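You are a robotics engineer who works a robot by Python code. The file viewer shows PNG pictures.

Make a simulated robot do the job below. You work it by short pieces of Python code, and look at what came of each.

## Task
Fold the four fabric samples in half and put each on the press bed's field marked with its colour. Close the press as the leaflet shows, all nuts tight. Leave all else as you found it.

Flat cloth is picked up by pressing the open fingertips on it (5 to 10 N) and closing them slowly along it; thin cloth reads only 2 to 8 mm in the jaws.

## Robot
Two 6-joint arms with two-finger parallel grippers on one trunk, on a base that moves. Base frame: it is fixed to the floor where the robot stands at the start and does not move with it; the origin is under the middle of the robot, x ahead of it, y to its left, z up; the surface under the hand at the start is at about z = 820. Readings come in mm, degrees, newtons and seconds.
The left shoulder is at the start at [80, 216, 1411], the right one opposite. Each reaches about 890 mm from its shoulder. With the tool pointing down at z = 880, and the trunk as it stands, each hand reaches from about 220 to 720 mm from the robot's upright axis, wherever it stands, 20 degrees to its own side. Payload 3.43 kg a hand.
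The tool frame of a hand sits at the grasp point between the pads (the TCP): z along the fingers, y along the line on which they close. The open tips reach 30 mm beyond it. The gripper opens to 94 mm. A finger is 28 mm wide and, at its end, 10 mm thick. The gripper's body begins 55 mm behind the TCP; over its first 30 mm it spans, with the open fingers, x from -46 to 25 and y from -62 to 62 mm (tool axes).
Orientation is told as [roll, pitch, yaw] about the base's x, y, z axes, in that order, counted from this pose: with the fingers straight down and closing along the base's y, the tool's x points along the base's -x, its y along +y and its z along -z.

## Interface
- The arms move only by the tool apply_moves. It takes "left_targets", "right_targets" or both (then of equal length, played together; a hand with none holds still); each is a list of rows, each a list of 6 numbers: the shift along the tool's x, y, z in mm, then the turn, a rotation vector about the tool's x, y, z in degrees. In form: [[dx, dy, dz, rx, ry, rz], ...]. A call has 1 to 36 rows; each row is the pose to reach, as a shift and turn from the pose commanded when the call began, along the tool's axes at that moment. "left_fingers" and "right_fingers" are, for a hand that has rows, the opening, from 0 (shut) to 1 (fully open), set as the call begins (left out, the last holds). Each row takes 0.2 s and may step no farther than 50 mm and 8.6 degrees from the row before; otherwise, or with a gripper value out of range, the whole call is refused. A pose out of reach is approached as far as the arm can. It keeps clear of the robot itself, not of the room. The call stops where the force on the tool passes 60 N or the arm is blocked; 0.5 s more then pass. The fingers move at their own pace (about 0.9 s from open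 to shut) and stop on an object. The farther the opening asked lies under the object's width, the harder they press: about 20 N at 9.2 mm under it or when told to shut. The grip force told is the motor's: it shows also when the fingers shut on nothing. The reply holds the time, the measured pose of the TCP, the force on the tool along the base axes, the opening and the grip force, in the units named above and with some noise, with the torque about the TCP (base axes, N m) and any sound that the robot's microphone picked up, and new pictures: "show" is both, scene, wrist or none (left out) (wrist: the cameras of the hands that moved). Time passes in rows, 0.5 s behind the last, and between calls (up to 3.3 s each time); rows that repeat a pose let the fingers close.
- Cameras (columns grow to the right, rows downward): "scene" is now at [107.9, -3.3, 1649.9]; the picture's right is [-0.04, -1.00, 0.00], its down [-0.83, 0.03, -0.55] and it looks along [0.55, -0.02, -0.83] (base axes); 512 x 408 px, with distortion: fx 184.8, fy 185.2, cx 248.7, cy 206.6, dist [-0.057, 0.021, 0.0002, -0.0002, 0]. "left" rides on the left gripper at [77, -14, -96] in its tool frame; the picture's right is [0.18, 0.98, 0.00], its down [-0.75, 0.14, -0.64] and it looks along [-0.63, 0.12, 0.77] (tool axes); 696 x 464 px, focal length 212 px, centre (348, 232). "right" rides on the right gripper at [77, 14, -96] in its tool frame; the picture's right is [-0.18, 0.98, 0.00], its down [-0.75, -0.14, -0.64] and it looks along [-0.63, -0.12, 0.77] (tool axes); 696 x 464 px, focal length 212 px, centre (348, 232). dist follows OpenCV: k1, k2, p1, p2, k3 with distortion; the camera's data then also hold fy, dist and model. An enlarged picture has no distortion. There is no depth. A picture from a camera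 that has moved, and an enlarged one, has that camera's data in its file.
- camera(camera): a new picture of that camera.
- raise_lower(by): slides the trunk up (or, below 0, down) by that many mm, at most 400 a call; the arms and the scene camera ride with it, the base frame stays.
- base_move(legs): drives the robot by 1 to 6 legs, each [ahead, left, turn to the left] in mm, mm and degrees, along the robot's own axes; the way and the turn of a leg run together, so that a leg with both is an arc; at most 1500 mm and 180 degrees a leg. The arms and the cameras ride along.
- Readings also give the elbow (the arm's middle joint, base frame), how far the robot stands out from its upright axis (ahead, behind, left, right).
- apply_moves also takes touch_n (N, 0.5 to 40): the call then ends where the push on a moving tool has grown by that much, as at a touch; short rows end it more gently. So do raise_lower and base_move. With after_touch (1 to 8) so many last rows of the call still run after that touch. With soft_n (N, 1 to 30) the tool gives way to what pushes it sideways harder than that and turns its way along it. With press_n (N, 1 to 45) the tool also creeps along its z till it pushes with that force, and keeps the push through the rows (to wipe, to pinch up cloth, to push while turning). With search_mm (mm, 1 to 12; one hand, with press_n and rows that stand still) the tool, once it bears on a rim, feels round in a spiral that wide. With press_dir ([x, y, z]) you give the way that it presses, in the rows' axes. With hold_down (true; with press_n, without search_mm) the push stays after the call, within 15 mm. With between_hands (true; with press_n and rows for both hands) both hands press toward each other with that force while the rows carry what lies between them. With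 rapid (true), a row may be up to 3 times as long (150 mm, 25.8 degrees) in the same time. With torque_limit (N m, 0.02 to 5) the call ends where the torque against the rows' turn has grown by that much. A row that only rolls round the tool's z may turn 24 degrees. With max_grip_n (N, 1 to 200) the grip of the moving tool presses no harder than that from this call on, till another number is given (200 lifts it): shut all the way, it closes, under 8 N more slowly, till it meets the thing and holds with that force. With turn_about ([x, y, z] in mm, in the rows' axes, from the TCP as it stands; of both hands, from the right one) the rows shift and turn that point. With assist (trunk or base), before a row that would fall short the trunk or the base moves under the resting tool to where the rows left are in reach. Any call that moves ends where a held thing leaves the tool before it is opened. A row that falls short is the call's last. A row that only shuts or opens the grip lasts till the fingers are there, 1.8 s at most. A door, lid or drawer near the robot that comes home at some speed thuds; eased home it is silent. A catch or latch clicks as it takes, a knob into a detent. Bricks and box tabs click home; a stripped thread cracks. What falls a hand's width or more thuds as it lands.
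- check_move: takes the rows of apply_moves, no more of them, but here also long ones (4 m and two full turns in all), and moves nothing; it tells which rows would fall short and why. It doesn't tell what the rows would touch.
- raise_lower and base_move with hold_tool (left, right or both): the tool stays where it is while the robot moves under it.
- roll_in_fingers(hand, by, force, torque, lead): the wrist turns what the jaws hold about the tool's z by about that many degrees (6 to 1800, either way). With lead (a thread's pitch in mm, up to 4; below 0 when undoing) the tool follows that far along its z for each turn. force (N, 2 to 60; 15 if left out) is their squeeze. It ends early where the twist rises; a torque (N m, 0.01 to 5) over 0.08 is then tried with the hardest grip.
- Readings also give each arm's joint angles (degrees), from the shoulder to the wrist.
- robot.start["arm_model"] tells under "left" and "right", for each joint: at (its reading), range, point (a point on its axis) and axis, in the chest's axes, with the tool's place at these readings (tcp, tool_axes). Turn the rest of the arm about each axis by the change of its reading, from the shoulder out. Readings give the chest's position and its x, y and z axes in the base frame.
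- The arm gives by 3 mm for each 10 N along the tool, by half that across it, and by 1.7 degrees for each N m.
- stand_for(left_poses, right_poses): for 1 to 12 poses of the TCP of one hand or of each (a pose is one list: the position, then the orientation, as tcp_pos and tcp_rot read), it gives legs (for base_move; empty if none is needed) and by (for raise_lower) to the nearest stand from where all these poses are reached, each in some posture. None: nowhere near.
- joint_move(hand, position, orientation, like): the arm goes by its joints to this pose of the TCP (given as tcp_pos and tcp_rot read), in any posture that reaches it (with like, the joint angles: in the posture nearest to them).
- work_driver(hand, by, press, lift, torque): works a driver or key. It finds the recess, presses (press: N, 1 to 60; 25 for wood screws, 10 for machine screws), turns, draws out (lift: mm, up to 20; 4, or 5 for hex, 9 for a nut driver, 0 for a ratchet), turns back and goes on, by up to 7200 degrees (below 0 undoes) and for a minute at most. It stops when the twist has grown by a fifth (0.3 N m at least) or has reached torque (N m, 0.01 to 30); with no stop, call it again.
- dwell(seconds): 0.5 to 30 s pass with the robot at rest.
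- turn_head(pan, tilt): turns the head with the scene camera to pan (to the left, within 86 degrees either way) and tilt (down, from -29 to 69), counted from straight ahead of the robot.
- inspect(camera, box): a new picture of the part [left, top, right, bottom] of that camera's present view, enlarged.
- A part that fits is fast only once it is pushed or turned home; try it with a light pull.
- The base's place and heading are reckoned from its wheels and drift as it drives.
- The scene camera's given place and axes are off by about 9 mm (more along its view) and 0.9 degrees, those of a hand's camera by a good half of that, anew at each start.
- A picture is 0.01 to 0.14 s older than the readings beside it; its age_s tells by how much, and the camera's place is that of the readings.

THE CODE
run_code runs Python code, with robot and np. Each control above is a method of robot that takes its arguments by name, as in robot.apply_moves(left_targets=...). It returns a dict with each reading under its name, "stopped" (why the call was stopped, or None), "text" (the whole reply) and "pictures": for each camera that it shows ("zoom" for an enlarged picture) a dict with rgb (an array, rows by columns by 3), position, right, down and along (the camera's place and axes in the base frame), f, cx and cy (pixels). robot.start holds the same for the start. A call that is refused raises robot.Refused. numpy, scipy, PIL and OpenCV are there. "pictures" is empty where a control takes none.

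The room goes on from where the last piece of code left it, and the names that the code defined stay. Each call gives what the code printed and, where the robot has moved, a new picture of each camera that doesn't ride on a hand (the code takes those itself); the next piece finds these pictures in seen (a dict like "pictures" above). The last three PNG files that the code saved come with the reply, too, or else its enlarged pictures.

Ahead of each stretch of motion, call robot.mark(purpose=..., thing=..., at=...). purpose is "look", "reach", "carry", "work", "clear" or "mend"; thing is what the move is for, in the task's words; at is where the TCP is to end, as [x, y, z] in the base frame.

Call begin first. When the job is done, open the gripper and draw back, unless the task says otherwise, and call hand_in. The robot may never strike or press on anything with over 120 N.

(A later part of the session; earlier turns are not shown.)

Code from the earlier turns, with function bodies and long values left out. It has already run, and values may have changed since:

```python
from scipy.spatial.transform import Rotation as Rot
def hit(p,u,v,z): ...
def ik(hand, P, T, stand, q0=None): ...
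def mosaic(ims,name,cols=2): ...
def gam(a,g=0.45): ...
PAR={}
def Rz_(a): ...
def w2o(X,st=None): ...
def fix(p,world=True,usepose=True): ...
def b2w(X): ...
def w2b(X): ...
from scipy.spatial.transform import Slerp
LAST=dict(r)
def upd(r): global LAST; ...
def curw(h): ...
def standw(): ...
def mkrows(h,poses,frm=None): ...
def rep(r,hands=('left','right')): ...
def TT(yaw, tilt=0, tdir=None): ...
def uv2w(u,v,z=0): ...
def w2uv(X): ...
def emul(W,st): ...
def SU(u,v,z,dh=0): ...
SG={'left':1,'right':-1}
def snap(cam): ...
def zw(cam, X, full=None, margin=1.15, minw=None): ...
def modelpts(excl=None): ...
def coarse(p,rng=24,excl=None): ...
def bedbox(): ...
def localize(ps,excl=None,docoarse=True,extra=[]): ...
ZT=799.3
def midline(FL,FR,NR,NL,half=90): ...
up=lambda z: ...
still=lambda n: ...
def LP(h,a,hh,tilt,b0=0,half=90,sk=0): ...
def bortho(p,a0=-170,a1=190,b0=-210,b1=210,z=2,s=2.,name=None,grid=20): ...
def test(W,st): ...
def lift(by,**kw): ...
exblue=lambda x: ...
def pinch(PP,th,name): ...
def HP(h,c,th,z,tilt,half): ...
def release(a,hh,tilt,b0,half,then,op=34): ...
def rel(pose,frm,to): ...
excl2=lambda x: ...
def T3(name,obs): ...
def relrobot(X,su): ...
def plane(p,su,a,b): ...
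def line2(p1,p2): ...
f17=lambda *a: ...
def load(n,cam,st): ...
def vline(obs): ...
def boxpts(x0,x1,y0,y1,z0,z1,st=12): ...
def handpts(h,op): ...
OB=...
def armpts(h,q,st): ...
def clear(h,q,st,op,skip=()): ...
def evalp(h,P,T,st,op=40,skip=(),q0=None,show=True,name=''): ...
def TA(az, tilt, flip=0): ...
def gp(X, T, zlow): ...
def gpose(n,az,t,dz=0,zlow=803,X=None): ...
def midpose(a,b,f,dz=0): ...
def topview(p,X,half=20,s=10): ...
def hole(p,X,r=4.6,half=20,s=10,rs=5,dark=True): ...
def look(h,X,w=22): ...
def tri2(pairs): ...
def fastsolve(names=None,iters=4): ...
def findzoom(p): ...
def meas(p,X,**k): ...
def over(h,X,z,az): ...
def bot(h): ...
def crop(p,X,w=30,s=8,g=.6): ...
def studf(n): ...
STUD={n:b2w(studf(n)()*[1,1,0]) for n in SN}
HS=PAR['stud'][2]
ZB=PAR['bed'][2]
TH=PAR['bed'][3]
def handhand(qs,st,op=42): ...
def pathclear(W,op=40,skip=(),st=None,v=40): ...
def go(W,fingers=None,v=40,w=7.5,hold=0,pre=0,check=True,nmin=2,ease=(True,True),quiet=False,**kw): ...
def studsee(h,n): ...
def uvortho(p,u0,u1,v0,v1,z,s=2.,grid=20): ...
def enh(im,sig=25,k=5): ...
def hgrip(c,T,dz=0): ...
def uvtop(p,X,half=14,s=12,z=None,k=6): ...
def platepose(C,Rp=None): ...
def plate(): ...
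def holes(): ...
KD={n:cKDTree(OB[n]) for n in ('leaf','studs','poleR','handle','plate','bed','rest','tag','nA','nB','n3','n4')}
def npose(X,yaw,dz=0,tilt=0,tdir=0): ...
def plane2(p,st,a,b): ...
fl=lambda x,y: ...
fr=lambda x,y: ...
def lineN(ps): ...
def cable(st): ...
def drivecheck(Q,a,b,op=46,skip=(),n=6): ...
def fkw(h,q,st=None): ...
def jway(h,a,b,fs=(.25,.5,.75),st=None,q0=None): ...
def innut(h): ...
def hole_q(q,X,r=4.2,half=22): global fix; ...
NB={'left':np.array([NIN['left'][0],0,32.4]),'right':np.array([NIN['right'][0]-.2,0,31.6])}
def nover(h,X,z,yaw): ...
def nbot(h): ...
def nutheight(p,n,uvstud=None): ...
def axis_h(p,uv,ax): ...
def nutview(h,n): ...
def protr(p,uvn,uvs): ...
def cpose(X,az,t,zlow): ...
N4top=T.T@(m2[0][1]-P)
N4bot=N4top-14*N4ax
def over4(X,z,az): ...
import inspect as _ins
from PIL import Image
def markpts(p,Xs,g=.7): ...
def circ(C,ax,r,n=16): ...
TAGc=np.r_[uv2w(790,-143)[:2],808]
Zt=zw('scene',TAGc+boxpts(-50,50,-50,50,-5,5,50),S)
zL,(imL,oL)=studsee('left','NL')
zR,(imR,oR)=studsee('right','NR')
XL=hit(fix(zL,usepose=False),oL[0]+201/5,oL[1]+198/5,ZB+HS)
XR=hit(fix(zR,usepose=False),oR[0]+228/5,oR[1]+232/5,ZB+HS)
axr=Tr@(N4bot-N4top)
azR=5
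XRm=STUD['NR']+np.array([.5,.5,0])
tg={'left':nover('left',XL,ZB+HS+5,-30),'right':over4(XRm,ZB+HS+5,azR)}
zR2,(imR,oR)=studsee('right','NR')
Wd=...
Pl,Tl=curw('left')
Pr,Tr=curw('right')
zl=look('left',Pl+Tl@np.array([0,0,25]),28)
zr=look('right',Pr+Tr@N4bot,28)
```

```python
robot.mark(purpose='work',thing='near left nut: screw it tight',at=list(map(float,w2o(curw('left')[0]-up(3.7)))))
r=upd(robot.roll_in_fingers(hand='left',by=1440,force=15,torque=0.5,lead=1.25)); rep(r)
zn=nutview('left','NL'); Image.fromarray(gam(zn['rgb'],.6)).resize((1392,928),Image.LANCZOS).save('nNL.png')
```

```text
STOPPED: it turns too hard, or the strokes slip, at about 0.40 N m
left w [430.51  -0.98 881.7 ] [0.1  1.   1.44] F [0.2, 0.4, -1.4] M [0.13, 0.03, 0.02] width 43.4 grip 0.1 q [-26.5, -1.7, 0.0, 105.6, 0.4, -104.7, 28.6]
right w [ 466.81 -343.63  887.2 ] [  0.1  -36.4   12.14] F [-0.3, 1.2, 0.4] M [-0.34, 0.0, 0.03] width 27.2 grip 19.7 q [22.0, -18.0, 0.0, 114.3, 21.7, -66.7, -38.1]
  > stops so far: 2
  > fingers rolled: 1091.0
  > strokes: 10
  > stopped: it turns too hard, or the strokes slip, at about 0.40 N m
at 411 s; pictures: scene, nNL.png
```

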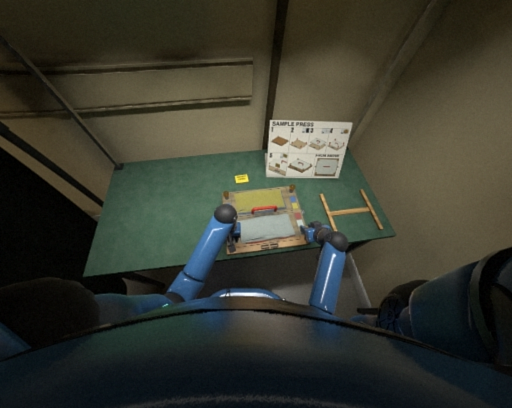

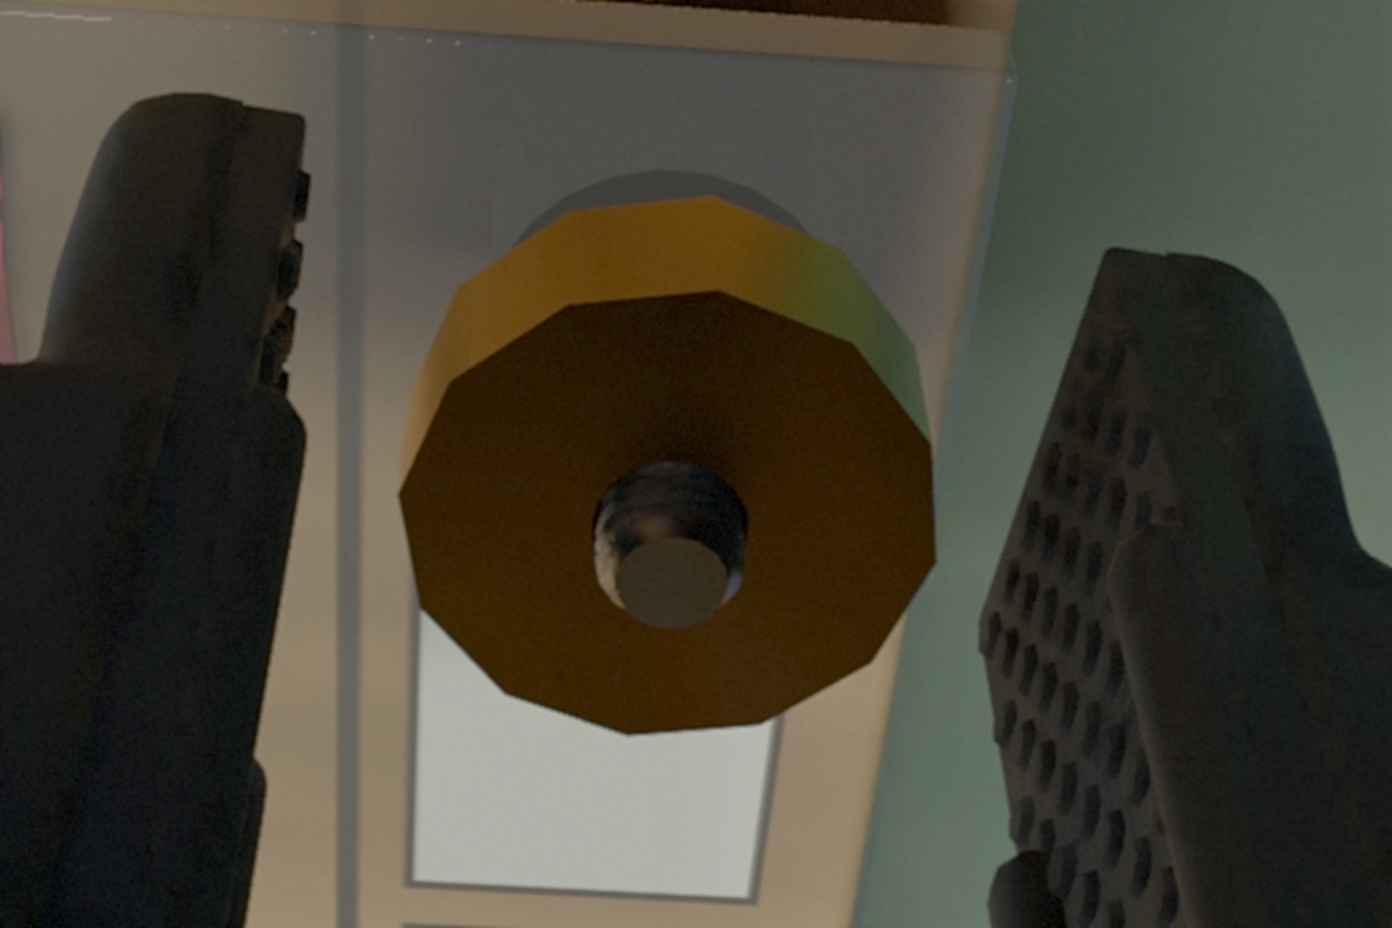

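```python
print('protrusion',protr(zn,(671/2,527/2),(671/2,583/2)))
Pr,Tr=curw('right'); Cn=Pr+Tr@N4bot; print('nut bottom',Cn-np.r_[XRm[:2],ZB])
Xc=np.r_[(Cn[:2]+XRm[:2])/2,ZB+33.6]
Tv=TT(TH+azR); Pv=Xc-Tv@NB['right']+up(0.7); print(Pv,Pv[2]-30-ZB)
Wr=[]
for f in (.25,.5,.75,1):
    T=Slerp([0,1],Rot.from_matrix([Tr,Tv]))(f).as_matrix(); nb=(Tr.T@(Xc-Pr))*(1-f)+(Tv.T@(Xc-Pv))*f
    P=Xc-T@nb; low=min((P+T@np.array([x,0,30]))[2] for x in (-14,14))-ZB
    if low<35: P=P+up(min(1.5,35-low))
    Wr.append((P,T)); print(P,round(low,1))
pathclear({'right':Wr},op=42,skip=('studs',))
print(robot.check_move(right_targets=mkrows('right',Wr))['text'])
```

```text
protrusion 5.215217192061608
nut bottom [ 0.18  0.   34.35]
[ 476.   -341.95  885.59] 35.90000000000009
[ 469.48 -343.13  887.77] 33.9
[ 471.85 -342.69  887.56] 33.6
[ 473.99 -342.31  886.53] 34.3
[ 476.   -341.95  885.59] 35.9
right 7 [('plate', (5, 0)), ('bed', (35, 0)), ('handle', (107, 6)), ('table', (120, 0))] [  10.    1.    0.  103.   -0. -104.  -23.]
hand-hand (215, 5)
every row is in reach
at 411 s; pictures: scene
```

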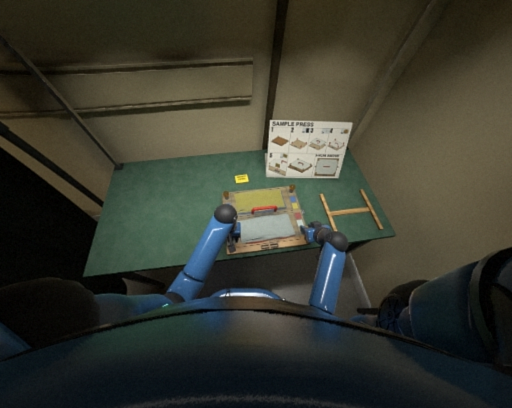

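```python
Pl,Tl=curw('left'); print(Pl,curw('right')[0],LAST['right_width'])
Wl=[(Pl+up(z),Tl) for z in (8,16,26,36)]
robot.mark(purpose='reach',thing='near right nut: grip it from straight above',at=list(map(float,w2o(Pv))))
r=go({'left':Wl,'right':Wr},fingers={'right':42},v=15,w=7.5,pre=3)
zn=nutview('right','NR'); Image.fromarray(gam(zn['rgb'],.6)).resize((1392,928),Image.LANCZOS).save('nNR.png')
```

```text
[430.51  -0.98 881.7 ] [ 466.81 -343.63  887.2 ] 27.2
left w [430.8   -0.77 918.7 ] [0.1  0.9  1.44] F [0.3, -0.7, -1.5] M [0.21, -0.08, -0.08] width 43.4 grip 0.0 q [-26.4, -0.6, 0.0, 111.1, 0.4, -111.3, 28.6]
right w [ 475.28 -341.69  886.1 ] [-0.2   0.1  12.14] F [-1.6, 1.2, 1.0] M [-0.47, -0.15, 0.03] width 42.2 grip 0.0 q [9.8, 0.7, 0.0, 103.7, -0.2, -104.4, -22.7]
  > left joints allow a turn about the tool's z of: [200.0, -140.0]
  > right joints allow a turn about the tool's z of: [190.0, -150.0]
  > stops so far: 2
at 414 s; pictures: scene, nNR.png
```

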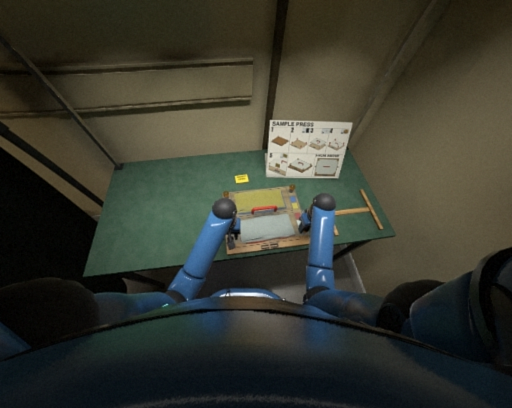

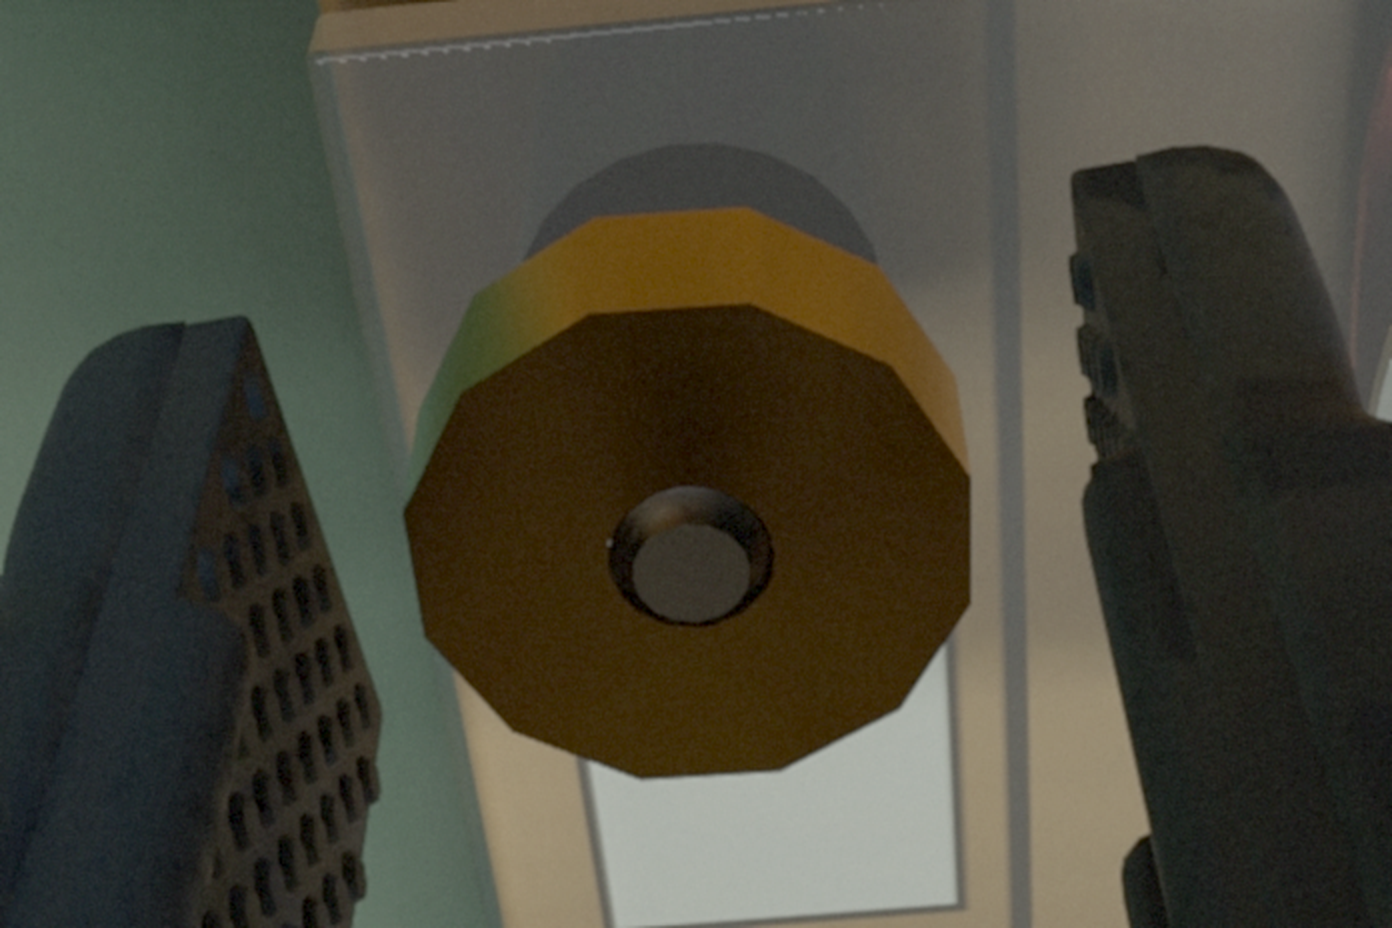

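```python
print('protrusion',protr(zn,(691/2,556/2),(691/2,574/2)))
Xs=hit(fix(zn,usepose=False),691/2,574/2,ZB+HS); Pr,Tr=curw('right'); off=Tr.T@(Xs-Pr); print('stud in tool',off)
if np.hypot(*off[:2])<1.5:
    robot.mark(purpose='work',thing='near right nut: screw it tight',at=list(map(float,w2o(Pr-up(3.7)))))
    r=upd(robot.roll_in_fingers(hand='right',by=1440,force=15,torque=0.5,lead=1.25)); rep(r)
    zn=nutview('right','NR'); Image.fromarray(gam(zn['rgb'],.6)).resize((1392,928),Image.LANCZOS).save('nNR.png')
```

```text
protrusion 1.6524482883375313
stud in tool [ 0.96 -0.56 17.16]
STOPPED: it turns too hard, or the strokes slip, at about 0.47 N m
left w [430.91  -0.87 918.3 ] [0.1  1.   1.44] F [1.4, -1.1, -1.1] M [0.31, 0.1, 0.15] width 43.4 grip 0.1 q [-26.4, -0.6, 0.0, 111.0, 0.4, -111.3, 28.6]
right w [ 473.89 -342.31  880.8 ] [ 0.1  -0.2  36.94] F [-0.4, 0.2, -0.5] M [-0.22, -0.25, -0.09] width 42.3 grip 0.0 q [10.2, 0.3, 0.0, 103.1, 0.2, -103.4, -47.7]
  > stops so far: 2
  > fingers rolled: 1278.0
  > strokes: 11
  > stopped: it turns too hard, or the strokes slip, at about 0.47 N m
at 478 s; pictures: scene, nNR.png
```

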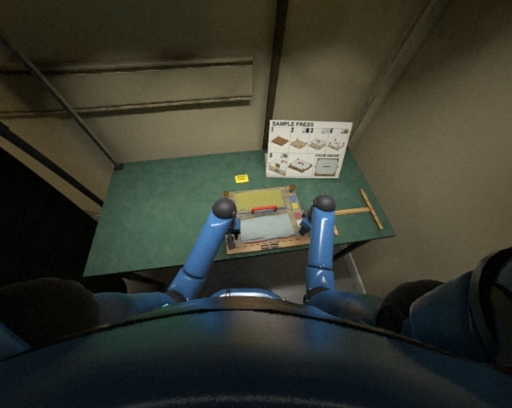

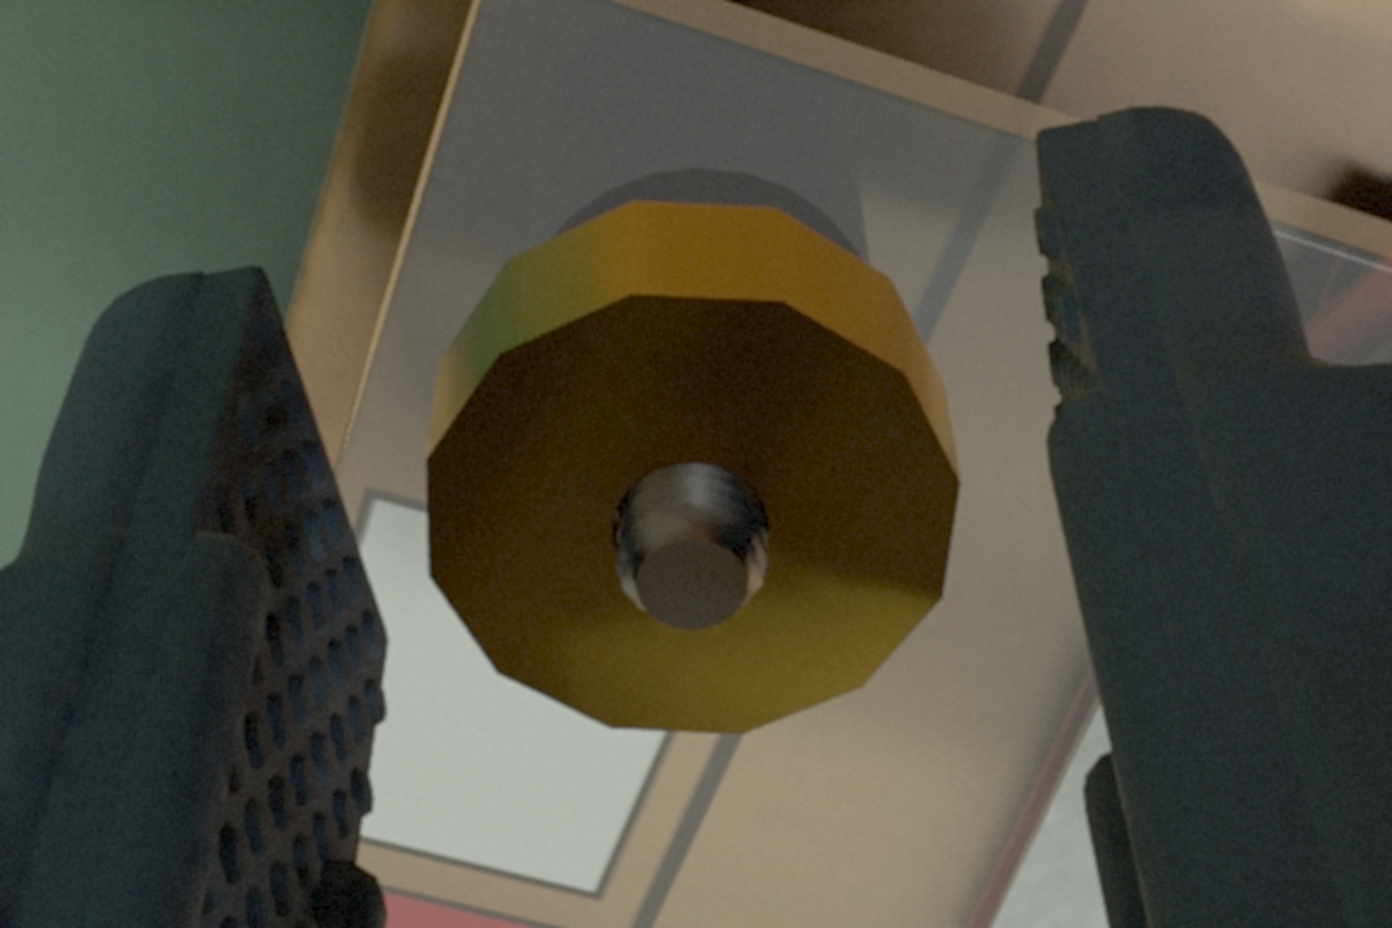

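```python
print('protrusion',protr(zn,(692/2,527/2),(691/2,584/2)))
for n in ('NL','NR'):
    OB['nut'+n]=OB['nutFL']-STUD['FL']+STUD[n]; KD['nut'+n]=type(KD['leaf'])(OB['nut'+n])
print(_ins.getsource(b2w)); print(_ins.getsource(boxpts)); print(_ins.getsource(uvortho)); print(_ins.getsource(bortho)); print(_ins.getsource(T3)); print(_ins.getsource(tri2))
S=snap('scene'); L=snap('left'); R=snap('right')
Hb=np.array([b2w(a_,b_,h_) for a_ in (-178,-148) for b_ in (-48,48) for h_ in (0,14)])
ZhS=zw('scene',Hb,S); ZhL=zw('left',Hb,L); ZhR=zw('right',Hb,R)
for p,n in((ZhL,'ZhL'),(ZhR,'ZhR')): Image.fromarray(gam(p['rgb'],.6)).resize((1392,928),Image.LANCZOS).save(n+'.png')
Image.fromarray(gam(ZhS['rgb'],.6)).resize((1024,816),Image.LANCZOS).save('ZhS.png')
```

```text
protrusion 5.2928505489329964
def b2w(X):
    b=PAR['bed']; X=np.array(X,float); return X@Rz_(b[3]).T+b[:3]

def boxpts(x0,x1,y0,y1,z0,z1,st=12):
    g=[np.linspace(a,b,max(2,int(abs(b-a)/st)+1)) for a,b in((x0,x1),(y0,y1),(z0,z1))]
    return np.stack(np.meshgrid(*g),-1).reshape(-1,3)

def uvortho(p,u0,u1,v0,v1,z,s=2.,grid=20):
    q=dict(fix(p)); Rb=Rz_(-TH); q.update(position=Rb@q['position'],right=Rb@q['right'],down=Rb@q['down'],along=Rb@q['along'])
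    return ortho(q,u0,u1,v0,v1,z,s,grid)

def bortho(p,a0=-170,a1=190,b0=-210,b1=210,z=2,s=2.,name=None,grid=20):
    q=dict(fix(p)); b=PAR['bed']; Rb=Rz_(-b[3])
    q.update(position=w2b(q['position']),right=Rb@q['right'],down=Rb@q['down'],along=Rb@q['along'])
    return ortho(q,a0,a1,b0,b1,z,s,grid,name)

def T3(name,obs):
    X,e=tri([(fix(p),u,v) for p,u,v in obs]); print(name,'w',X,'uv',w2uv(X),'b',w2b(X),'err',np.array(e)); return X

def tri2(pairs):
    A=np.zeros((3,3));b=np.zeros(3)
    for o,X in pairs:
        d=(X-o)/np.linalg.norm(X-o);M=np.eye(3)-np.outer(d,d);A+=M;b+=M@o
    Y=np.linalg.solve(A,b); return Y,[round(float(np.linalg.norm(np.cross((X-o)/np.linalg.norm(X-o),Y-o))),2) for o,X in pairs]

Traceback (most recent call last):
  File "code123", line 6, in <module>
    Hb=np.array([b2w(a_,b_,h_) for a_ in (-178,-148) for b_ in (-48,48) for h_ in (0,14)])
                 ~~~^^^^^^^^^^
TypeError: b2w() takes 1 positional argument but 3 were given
at 478 s; pictures: none, as the robot has not moved
```

```python
Hb=b2w([[a_,b_,h_] for a_ in (-178,-148) for b_ in (-48,48) for h_ in (0,14)])
ZhS=zw('scene',Hb,S); ZhL=zw('left',Hb,L); ZhR=zw('right',Hb,R)
for p,n in((ZhL,'ZhL'),(ZhR,'ZhR')): Image.fromarray(gam(p['rgb'],.6)).resize((1392,928),Image.LANCZOS).save(n+'.png')
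Image.fromarray(gam(ZhS['rgb'],.6)).resize((1024,816),Image.LANCZOS).save('ZhS.png')
```

```text
at 478 s; pictures: ZhL.png, ZhR.png, ZhS.png
```

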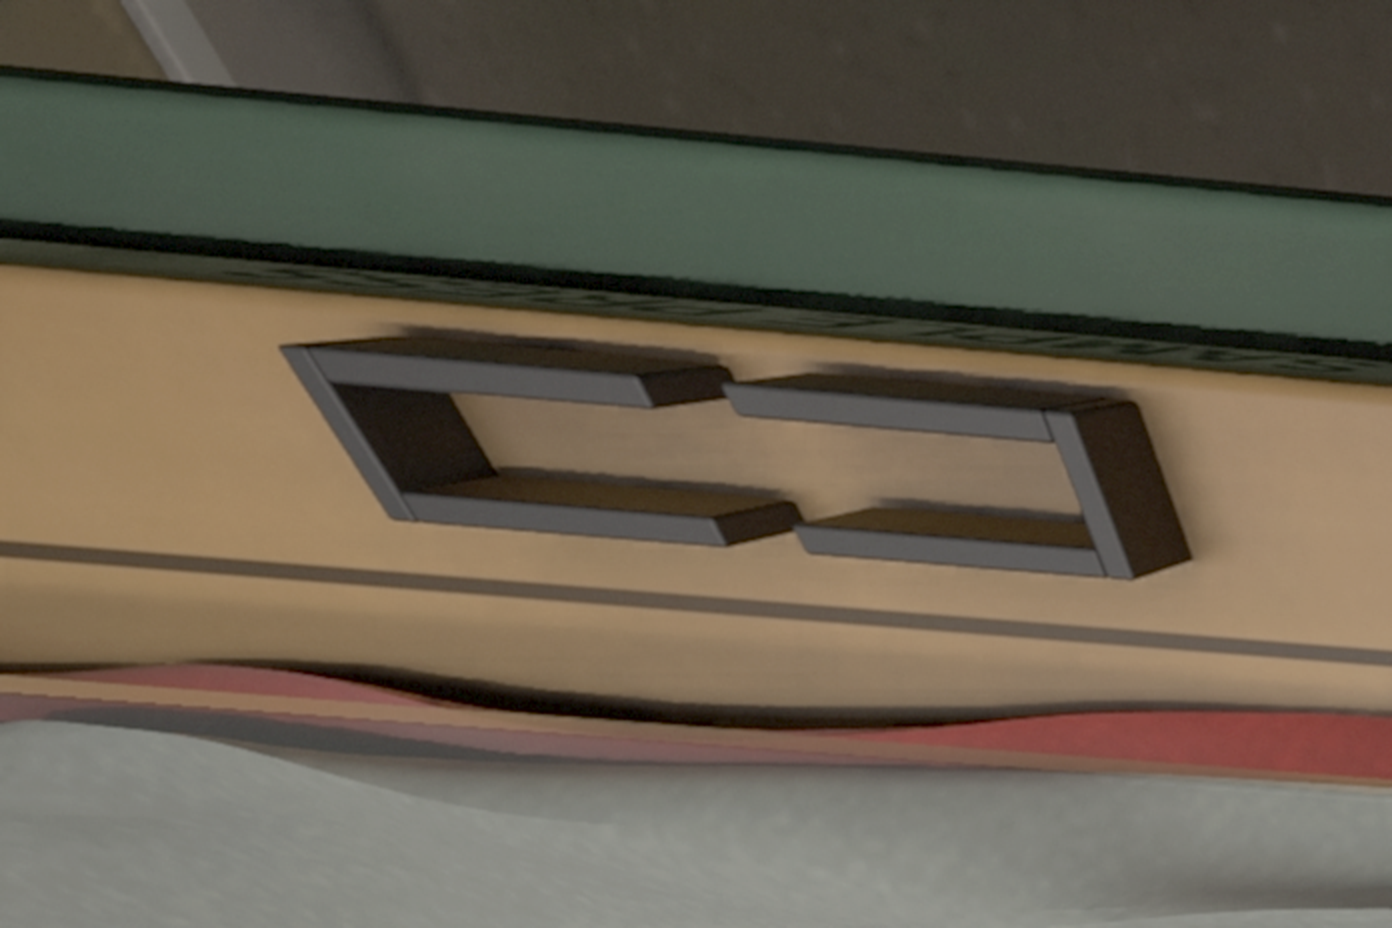

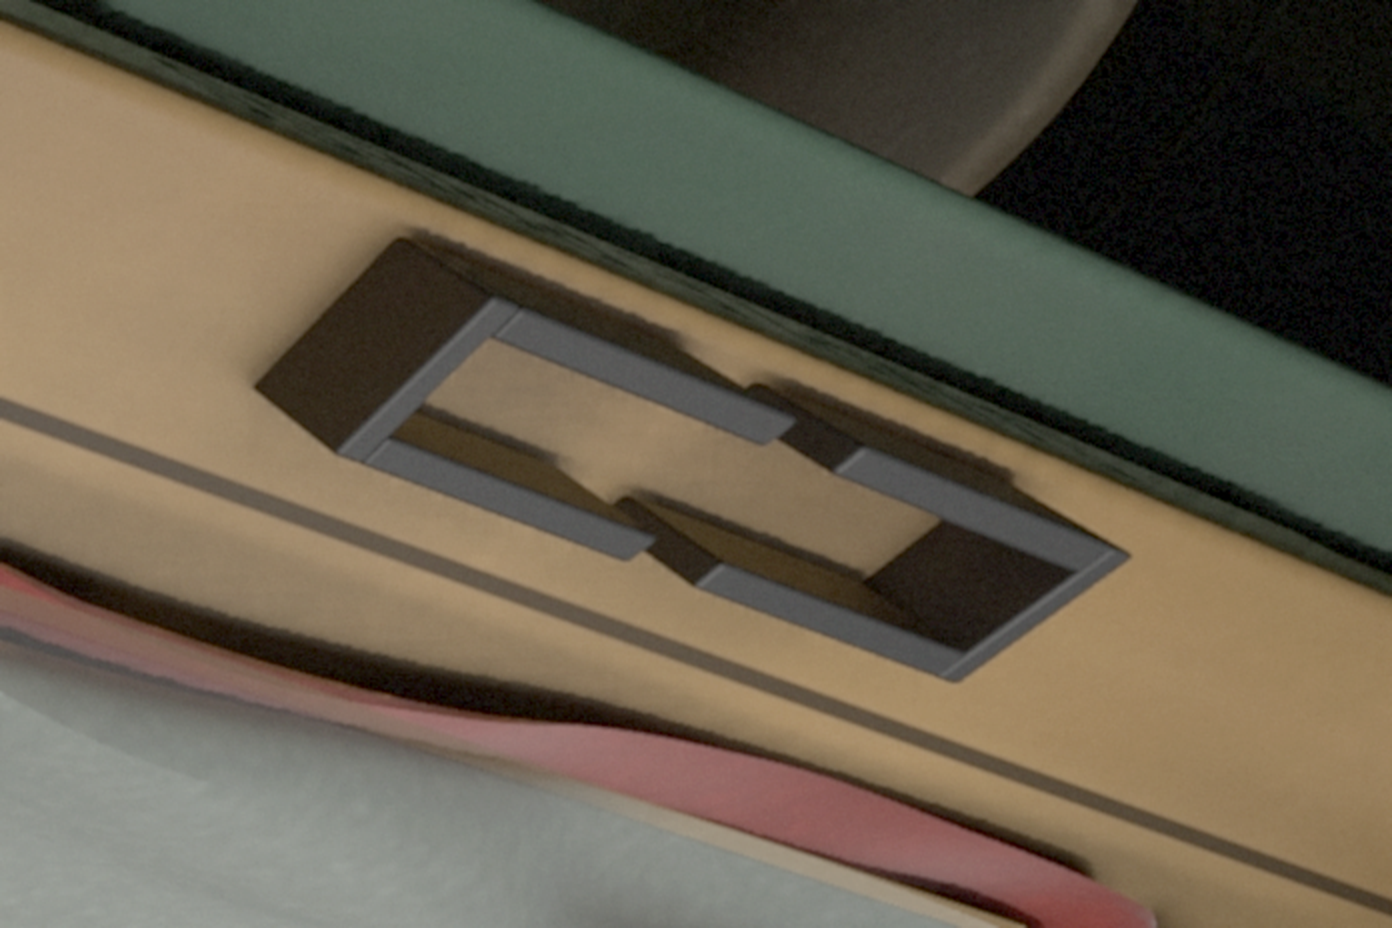

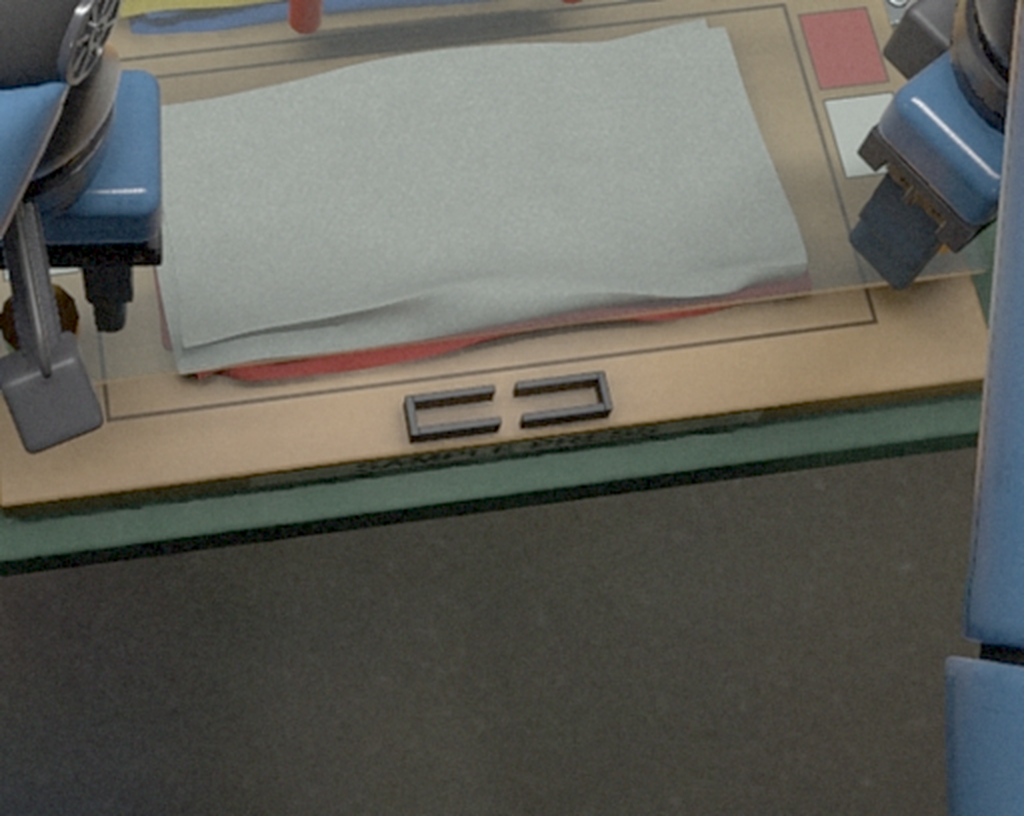

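```python
cL={'oFR':(280,346),'oBR':(392,519),'oFL':(1070,411),'oBL':(1132,579),'iFR':(330,382),'iBR':(402,491),'iFL':(1053,442),'iBL':(1096,548)}
cR={'oFR':(495,296),'oBR':(336,453),'oFL':(1131,555),'oBL':(957,683),'iFR':(493,337),'iBR':(390,437),'iFL':(1075,572),'iBL':(966,651)}
HC={}
for k in cL: HC[k]=T3(k,[(ZhL,cL[k][0]/2-.25,cL[k][1]/2-.25),(ZhR,cR[k][0]/2-.25,cR[k][1]/2-.25)])
for p,c in((ZhL,(1138,403)),(ZhL,(1192,560)),(ZhR,(402,237)),(ZhR,(254,386))): print(w2b(hit(fix(p),c[0]/2-.25,c[1]/2-.25,ZB)))
Zt3=zw('scene',TAGc+boxpts(-50,50,-50,50,-5,5,50),S)
ims=[uvortho(Zt,740,840,-195,-95,807.5,s=6,grid=10),uvortho(Zt3,740,840,-195,-95,807.5,s=6,grid=10)]
mosaic([np.asarray(i) for i in ims],'tago.png')
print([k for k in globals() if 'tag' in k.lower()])
```

```text
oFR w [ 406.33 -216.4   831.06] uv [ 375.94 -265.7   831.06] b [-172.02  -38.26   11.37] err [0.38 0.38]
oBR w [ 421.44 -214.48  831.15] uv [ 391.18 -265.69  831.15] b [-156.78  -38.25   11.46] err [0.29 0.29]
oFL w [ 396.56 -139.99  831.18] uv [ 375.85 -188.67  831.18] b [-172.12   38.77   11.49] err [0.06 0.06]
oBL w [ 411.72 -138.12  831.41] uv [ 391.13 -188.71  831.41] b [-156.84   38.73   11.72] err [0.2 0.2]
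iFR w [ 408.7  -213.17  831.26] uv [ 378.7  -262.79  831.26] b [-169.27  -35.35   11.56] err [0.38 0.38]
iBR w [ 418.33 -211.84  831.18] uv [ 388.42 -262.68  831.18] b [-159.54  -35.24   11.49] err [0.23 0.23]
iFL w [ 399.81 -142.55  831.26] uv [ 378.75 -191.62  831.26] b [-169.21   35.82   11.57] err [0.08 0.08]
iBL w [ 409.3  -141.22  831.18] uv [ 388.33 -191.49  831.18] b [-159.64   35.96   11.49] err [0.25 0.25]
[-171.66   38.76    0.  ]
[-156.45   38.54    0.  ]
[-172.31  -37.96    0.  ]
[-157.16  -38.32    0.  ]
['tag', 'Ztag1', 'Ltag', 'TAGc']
at 478 s; pictures: tago.png
```

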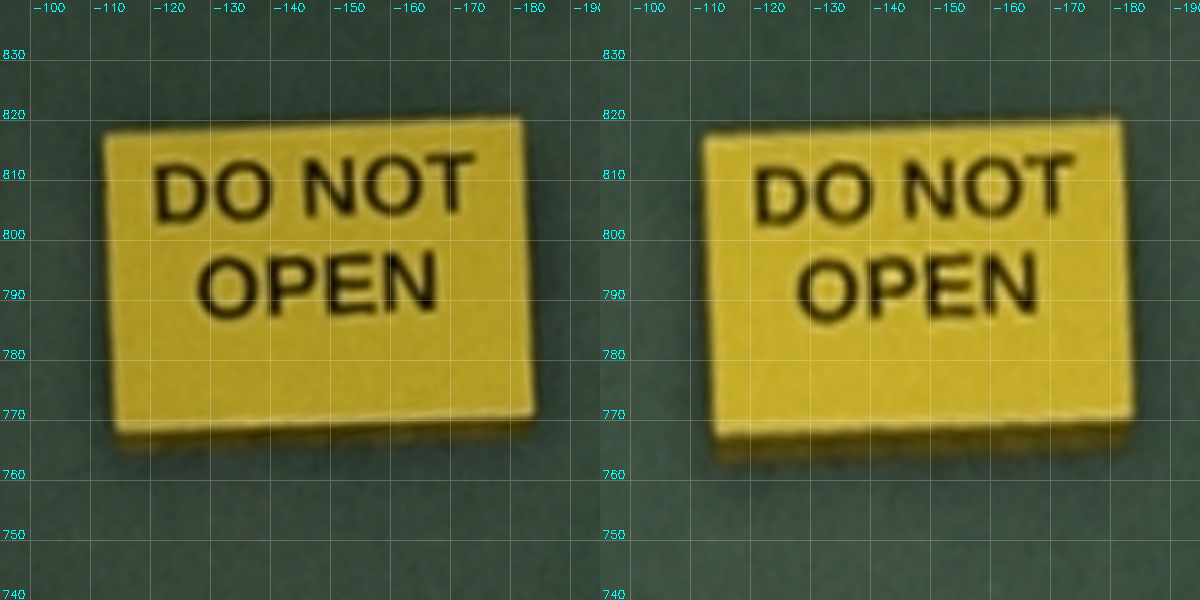

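```python
TAGc=np.r_[uv2w(794.2,-148.1)[:2],803.4]; tagyaw=TH+2.2
def Rtag(yaw): return Rz_(yaw)      # tag axes: x = toward its top edge, y = left, z = face normal
def Ry_(a): return Rot.from_rotvec([0,np.radians(a),0]).as_matrix()
SLOT=b2w([-164.4,0.2,0]); bedyaw=PAR['bed'][3]
def gpose(al,gx=11,clr=1.2):
    T=TT(tagyaw,-al,tagyaw) if al else TT(tagyaw)
    low=min((T@np.array([x,0,30]))[2] for x in(-11,11))
    tip=TAGc+Rtag(tagyaw)@np.array([gx,0,0]); P=tip-T@np.array([0,0,30]); P[2]=ZT+clr-low
    return P,T
def inhand(P,T): return T.T@(TAGc-P),T.T@Rtag(tagyaw)
def tagto(C,Rt,ih): T=Rt@ih[1].T; return C-T@ih[0],T
Rup=Rz_(bedyaw)@Ry_(-90)
print(Rup.round(2),bedyaw)
for al in (0,10,15,20):
    g=gpose(al); ih=inhand(*g); ins=tagto(SLOT+up(25),Rup,ih)
    print('al',al,'grasp',w2uv(g[0]),g[1][:,2],'ins',w2uv(ins[0]),ins[1][:,2])
    for st in (SU(225,40,1410,0),SU(225,70,1410,-8),SU(215,0,1410,10),SU(200,70,1350,0)):
        q,e,w=evalp('right',*g,st,op=90,skip=('tag',),name=' pick %s %s'%(np.round(w2uv([*st[:2],0])[:2]),cable(st)))
    for st in (SU(35,-64,1410,-8),SU(35,40,1410,0),SU(35,70,1410,-8),SU(35,0,1410,10),SU(0,0,1410,0)):
        q,e,w=evalp('right',*ins,st,op=70,skip=('tag',),name=' ins  %s'%np.round(w2uv([*st[:2],0])[:2]))
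        print('      ',emul({'right':[ins]},st)['text'][:200].replace('\n',' | '))
```

```text
.0 [('bed', 22), ('plate', 23), ('nutNR', 114)]
       right hand would fall short: row 1 (row 1: the arm can't take that pose from this posture; short by 48.0 mm and 24.0 degrees; another posture of the arm reaches the last pose; with assist the robot lo
 ins  [35. 40.] right [ 55. -32.   0.  83. -66.  63.  45.] err 0.0 [('bed', 22), ('plate', 23), ('nutNR', 114)]
       right hand would fall short: row 1 (row 1: the arm would meet the robot's body; short by 71.0 mm and 60.0 degrees; no clear posture reaches the last pose from here; it does with the base 100.0 mm ahea
 ins  [35. 70.] right [  39.  -28.    0.   82.  119.  -57. -135.] err 0.0 [('bed', 22), ('plate', 23), ('nutNR', 114)]
       right hand would fall short: row 1 (row 1: the arm would meet the robot's body; short by 46.0 mm and 54.0 degrees; no clear posture reaches the last pose from here; it does with the base 100.0 mm ahea
 ins  [35.  0.] right [-81. -42.   0.  84.  91.  91. -42.] err 0.0 [('bed', 22), ('plate', 23), ('nutNR', 114)]
       right hand would fall short: row 1 (row 1: the arm would meet the robot's body; short by 102.0 mm and 65.0 degrees; another posture of the arm reaches the last pose; with assist the robot looks for a 
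 ins  [0. 0.] right [  9. -31.   0.  83. -15.  39.  12.] err 0.0 [('bed', 22), ('plate', 23), ('nutNR', 114)]
       right hand would fall short: row 1 (row 1: the arm would meet the robot's body; short by 50.0 mm and 51.0 degrees; another posture of the arm reaches the last pose; with assist the robot looks for a p
al 10 grasp [ 810.4  -147.48  831.95] [-0.17 -0.03 -0.98] ins [ 355.01 -227.24  860.9 ] [ 0.98  0.12 -0.17]
 pick [225.  40.] (11, 492) right [ -3.  35.   0.  43.   0. -88.   1.] err 0.0 [('leaf', 82), ('table', 82), ('plate', 87)]
 pick [225.  70.] (7, 519) right [ -9.  51.   0.  12.  -0. -73.  -1.] err 0.8 [('leaf', 82), ('table', 83), ('plate', 87)]
 pick [215.  -0.] (30, 451) right [  4.  29.   0.  54.   1. -93.   4.] err 0.0 [('leaf', 82), ('table', 82), ('plate', 87)]
 pick [200.  70.] (43, 511) right [  0.  38.   0.  50.  -0. -97.  -2.] err 0.0 [('leaf', 82), ('table', 82), ('plate', 87)]
 ins  [ 35. -64.] right [-50. -33.   0.  93.  72.  43. -57.] err 0.0 [('bed', 22), ('plate', 25), ('nutNR', 114)]
       right hand would fall short: row 1 (row 1: the arm can't take that pose from this posture; short by 40.0 mm and 18.0 degrees; another posture of the arm reaches the last pose; with assist the robot lo
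 ins  [35. 40.] right [  53.  -36.    0.   94.  102.  -54. -123.] err 0.0 [('bed', 22), ('plate', 25), ('nutNR', 114)]
       right hand would fall short: row 1 (row 1: the arm would meet the robot's body; short by 67.0 mm and 51.0 degrees; no clear posture reaches the last pose from here; it does with the base 100.0 mm ahea
 ins  [35. 70.] right [  38.  -32.    0.   93.  104.  -47. -120.] err 0.0 [('bed', 22), ('plate', 25), ('nutNR', 114)]
       right hand would fall short: row 1 (row 1: the arm would meet the robot's body; short by 43.0 mm and 45.0 degrees; no clear posture reaches the last pose from here; it does with the base 100.0 mm ahea
 ins  [35.  0.] right [-84. -47.   0.  95. 100.  87. -48.] err 0.0 [('bed', 22), ('plate', 25), ('nutNR', 114)]
       right hand would fall short: row 1 (row 1: the arm would meet the robot's body; short by 98.0 mm and 57.0 degrees; another posture of the arm reaches the last pose; with assist the robot looks for a p
 ins  [0. 0.] right [  9. -35.   0.  94. -23.  23.  20.] err 0.0 [('bed', 22), ('plate', 25), ('nutNR', 114)]
       right hand would fall short: row 1 (row 1: the arm would meet the robot's body; short by 44.0 mm and 41.0 degrees; another posture of the arm reaches the last pose; with assist the robot looks for a p
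al 15 grasp [ 812.95 -147.38  832.32] [-0.26 -0.04 -0.97] ins [ 354.64 -227.24  863.46] [ 0.96  0.12 -0.26]
 pick [225.  40.] (11, 492) right [ -3.  43.   0.  27.   0. -85.   1.] err 0.0 [('table', 78), ('leaf', 82), ('bed', 91)]
 pick [225.  70.] (7, 519) right [ -9.  51.   0.  12.  -0. -77.  -1.] err 16.4 [('bed', 79), ('leaf', 83), ('table', 88)]
 pick [215.  -0.] (30, 451) right [  4.  34.   0.  44.   1. -93.   3.] err 0.0 [('table', 78), ('leaf', 82), ('bed', 91)]
 pick [200.  70.] (43, 511) right [ -0.  44.   0.  37.  -1. -96.  -2.] err 0.0 [('table', 78), ('leaf', 82), ('bed', 91)]
 ins  [ 35. -64.] right [-48. -34.   0.  98.  81.  39. -67.] err 0.0 [('bed', 23), ('plate', 26), ('nutNR', 114)]
       right hand would fall short: row 1 (row 1: the arm can't take that pose from this posture; short by 34.0 mm and 14.0 degrees; another posture of the arm reaches the last pose; with assist the robot lo
 ins  [35. 40.] right [  51.  -38.    0.   99.   95.  -49. -115.] err 0.0 [('bed', 23), ('plate', 26), ('nutNR', 114)]
       right hand would fall short: row 1 (row 1: the arm would meet the robot's body; short by 64.0 mm and 46.0 degrees; no clear posture reaches the last pose from here; it does with the base 100.0 mm ahea
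 ins  [35. 70.] right [  37.  -33.    0.   98.   95.  -43. -111.] err 0.0 [('bed', 23), ('plate', 26), ('nutNR', 114)]
       right hand would fall short: row 1 (row 1: the arm would meet the robot's body; short by 41.0 mm and 40.0 degrees; no clear posture reaches the last pose from here; it does with the base 100.0 mm ahea
 ins  [35.  0.] right [ 89. -43.   0. 100. -97.  73.  60.] err 0.0 [('bed', 23), ('plate', 26), ('nutNR', 114)]
       right hand would fall short: row 1 (row 1: the arm would meet the robot's body; short by 95.0 mm and 52.0 degrees; another posture of the arm reaches the last pose; with assist the robot looks for a p
 ins  [0. 0.] right [  9. -37.   0.  99. -34.  15.  31.] err 0.0 [('bed', 23), ('plate', 26), ('nutNR', 114)]
       right hand would fall short: row 1 (row 1: the arm would meet the robot's body; short by 39.0 mm and 35.0 degrees; another posture of the arm reaches the last pose; with assist the robot looks for a p
al 20 grasp [ 815.44 -147.28  832.45] [-0.34 -0.06 -0.94] ins [ 354.52 -227.24  865.95] [ 0.93  0.12 -0.34]
 pick [225.  40.] (11, 492) right [ -3.  51.   0.  12.   0. -82.   1.] err 11.4 [('table', 79), ('leaf', 82), ('bed', 83)]
 pick [225.  70.] (7, 519) right [ -9.  52.   0.  12.  -0. -81.  -1.] err 32.4 [('bed', 69), ('leaf', 83), ('plate', 86)]
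 pick [215.  -0.] (30, 451) right [  4.  42.   0.  28.   1. -90.   3.] err 0.0 [('table', 72), ('leaf', 82), ('bed', 91)]
 pick [200.  70.] (43, 511) right [ -0.  56.   0.  12.  -1. -88.  -2.] err 3.0 [('table', 74), ('leaf', 83), ('bed', 89)]
 ins  [ 35. -64.] right [-46. -35.   0. 103.  93.  36. -79.] err 0.0 [('bed', 23), ('plate', 27), ('nutNR', 114)]
       every row is in reach
 ins  [35. 40.] right [  48.  -39.    0.  104.   87.  -44. -106.] err 0.0 [('bed', 23), ('plate', 27), ('nutNR', 114)]
       right hand would fall short: row 1 (row 1: the arm would meet the robot's body; short by 62.0 mm and 42.0 degrees; no clear posture reaches the last pose from here; it does with the base 100.0 mm ahea
 ins  [35. 70.] right [  35.  -34.    0.  102.   85.  -40. -101.] err 0.0 [('bed', 23), ('plate', 27), ('nutNR', 114)]
       right hand would fall short: row 1 (row 1: the arm would meet the robot's body; short by 38.0 mm and 36.0 degrees; no clear posture reaches the last pose from here; it does with the base 100.0 mm ahea
 ins  [35.  0.] right [ 79. -44.   0. 105. -99.  63.  66.] err 0.0 [('bed', 23), ('plate', 27), ('nutNR', 114)]
       right hand would fall short: row 1 (row 1: the arm would meet the robot's body; short by 93.0 mm and 49.0 degrees; another posture of the arm reaches the last pose; with assist the robot looks for a p
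 ins  [0. 0.] right [  8. -38.   0. 103. -62.   9.  59.] err 0.0 [('bed', 23), ('plate', 27), ('nutNR', 114)]
       right hand would fall short: row 1 (row 1: the arm would meet the robot's body; short by 33.0 mm and 27.0 degrees; another posture of the arm reaches the last pose; with assist the robot looks for a p
at 478 s; pictures: scene
```

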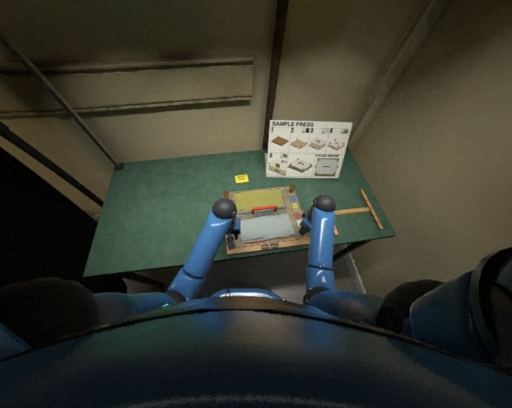

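```python
def short(t):
    t=t.replace('\n',' | ')
    return 'OK' if t.startswith('every row') else t[t.find('short:')+7:][:75]
res=[]
for al in (15,22):
    g=gpose(al); ih=inhand(*g)
    for u0 in (0,25):
      for v0 in (-80,-40,0):
        for dh in (-25,-15,-5):
            st=SU(u0,v0,1410,dh)
            if cable(st)[1]<318: continue
            ins=tagto(SLOT+up(25),Rup,ih); hov=tagto(SLOT+up(135),Rup,ih)
            c0=rel(curw('right'),standw(),st); c1=(c0[0]+np.array([60,40,120]),Rz_(bedyaw)@Rz_(-tagyaw)@g[1])
            c1=(c1[0],midpose(c1,hov,.3)[1])
            wp=[c1]+[midpose(c1,hov,f) for f in(.33,.66,1)]+[ins]
            q=np.array(LAST['right_joint angles']); prev=c1
            for p in wp:
                for f in (.25,.5,.75,1): q=ik('right',*midpose(prev,p,f),st,q)[0]
                prev=p
            el=armpts('right',q,st)[2][11,:3]
            print(al,u0,v0,dh,q.round().astype(int),'elbow',w2uv(el).round(),short(emul({'right':wp},st)['text']))
```

```text
15 0 -80 -25 [-50 -21   0  91 -97 -24 105] elbow [-103. -348. 1058.] OK
15 0 -80 -15 [-46 -26   0  94 -97 -30 107] elbow [ -85. -373. 1068.] OK
15 0 -80 -5 [-43 -31   0  97 -97 -37 110] elbow [ -61. -396. 1080.] OK
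15 0 -40 -25 [ -38  -23    0   92 -110  -14  114] elbow [-121. -293. 1061.] OK
15 0 -40 -15 [ -32  -28    0   95 -112  -18  118] elbow [-110. -309. 1073.] OK
15 0 -40 -5 [ -25  -33    0   98 -116  -21  123] elbow [ -98. -319. 1087.] OK
15 0 0 -25 [-26 -23   0  93   6   6  -6] elbow [-128. -230. 1063.] OK
15 0 0 -15 [-16 -29   0  96   5   8  -5] elbow [-121. -231. 1075.] OK
15 0 0 -5 [  -2  -34    0   98  164  -12 -165] elbow [-112. -212. 1090.] OK
15 25 -80 -25 [-54 -24   0  93 -97 -28 106] elbow [ -93. -363. 1064.] OK
15 25 -80 -15 [-51 -29   0  96 -96 -35 109] elbow [ -67. -392. 1074.] OK
15 25 -80 -5 [-51 -33   0  98 -94 -45 111] elbow [ -30. -423. 1087.] OK
15 25 -40 -25 [ -41  -26    0   94 -112  -16  117] elbow [-115. -303. 1068.] OK
15 25 -40 -15 [ -36  -31    0   97 -112  -22  119] elbow [-100. -324. 1081.] OK
15 25 -40 -5 [ -31  -36    0   99 -112  -27  122] elbow [ -81. -343. 1097.] OK
15 25 0 -25 [-26 -27   0  95   6   7  -5] elbow [-124. -231. 1070.] OK
15 25 0 -15 [-16 -32   0  97   5  10  -5] elbow [-116. -231. 1084.] OK
15 25 0 -5 [  -1  -37    0   99  162  -14 -163] elbow [-104. -207. 1100.] OK
22 0 -80 -25 [-49 -21   0  97 -68 -24  76] elbow [-108. -349. 1059.] row 1 (row 1: joint 5 at its end (1 is at the shoulder); short by 36.0 mm a
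22 0 -80 -15 [-45 -27   0 100 -74 -28  84] elbow [ -91. -373. 1070.] row 1 (row 1: joint 5 at its end (1 is at the shoulder); short by 32.0 mm a
22 0 -80 -5 [-41 -32   0 103 -79 -33  92] elbow [ -69. -395. 1083.] row 1 (row 1: joint 5 at its end (1 is at the shoulder); short by 25.0 mm a
22 0 -40 -25 [-38 -23   0  98 -59 -14  63] elbow [-125. -293. 1063.] row 1 (row 1: joint 5 at its end (1 is at the shoulder); short by 36.0 mm a
22 0 -40 -15 [-31 -29   0 101 -71 -16  77] elbow [-115. -309. 1075.] row 1 (row 1: joint 5 at its end (1 is at the shoulder); short by 32.0 mm a
22 0 -40 -5 [-23 -34   0 104 -82 -17  89] elbow [-105. -317. 1091.] row 1 (row 1: joint 5 at its end (1 is at the shoulder); short by 25.0 mm a
22 0 0 -25 [-26 -24   0  98  -5  -7   5] elbow [-132. -230. 1064.] row 1 (row 1: joint 5 at its end (1 is at the shoulder); short by 36.0 mm a
22 0 0 -15 [-16 -30   0 102  -9  -4   9] elbow [-126. -231. 1077.] row 1 (row 1: joint 5 at its end (1 is at the shoulder); short by 32.0 mm a
22 0 0 -5 [ -2 -35   0 104  73  -3 -74] elbow [-118. -212. 1093.] row 1 (row 1: joint 5 at its end (1 is at the shoulder); short by 25.0 mm a
22 25 -80 -25 [-52 -25   0  99 -72 -27  81] elbow [ -98. -363. 1065.] row 1 (row 1: joint 5 at its end (1 is at the shoulder); short by 36.0 mm a
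22 25 -80 -15 [-50 -30   0 102 -77 -33  89] elbow [ -75. -392. 1077.] row 1 (row 1: joint 5 at its end (1 is at the shoulder); short by 32.0 mm a
22 25 -80 -5 [-48 -35   0 104 -80 -40  97] elbow [ -42. -422. 1091.] row 1 (row 1: joint 5 at its end (1 is at the shoulder); short by 25.0 mm a
22 25 -40 -25 [-40 -27   0 100 -67 -15  71] elbow [-120. -302. 1070.] row 1 (row 1: joint 5 at its end (1 is at the shoulder); short by 36.0 mm a
22 25 -40 -15 [-34 -32   0 103 -78 -18  85] elbow [-107. -323. 1084.] row 1 (row 1: joint 5 at its end (1 is at the shoulder); short by 32.0 mm a
22 25 -40 -5 [-29 -38   0 105 -87 -22  97] elbow [ -91. -339. 1101.] row 1 (row 1: joint 5 at its end (1 is at the shoulder); short by 25.0 mm a
22 25 0 -25 [-26 -28   0 101  -7  -5   7] elbow [-128. -231. 1072.] row 1 (row 1: joint 5 at its end (1 is at the shoulder); short by 36.0 mm a
22 25 0 -15 [-16 -33   0 103 -20  -2  20] elbow [-121. -231. 1087.] row 1 (row 1: joint 5 at its end (1 is at the shoulder); short by 32.0 mm a
22 25 0 -5 [  -1  -39    0  105  111   -4 -112] elbow [-111. -208. 1104.] row 1 (row 1: joint 5 at its end (1 is at the shoulder); short by 25.0 mm a
at 478 s; pictures: scene
```

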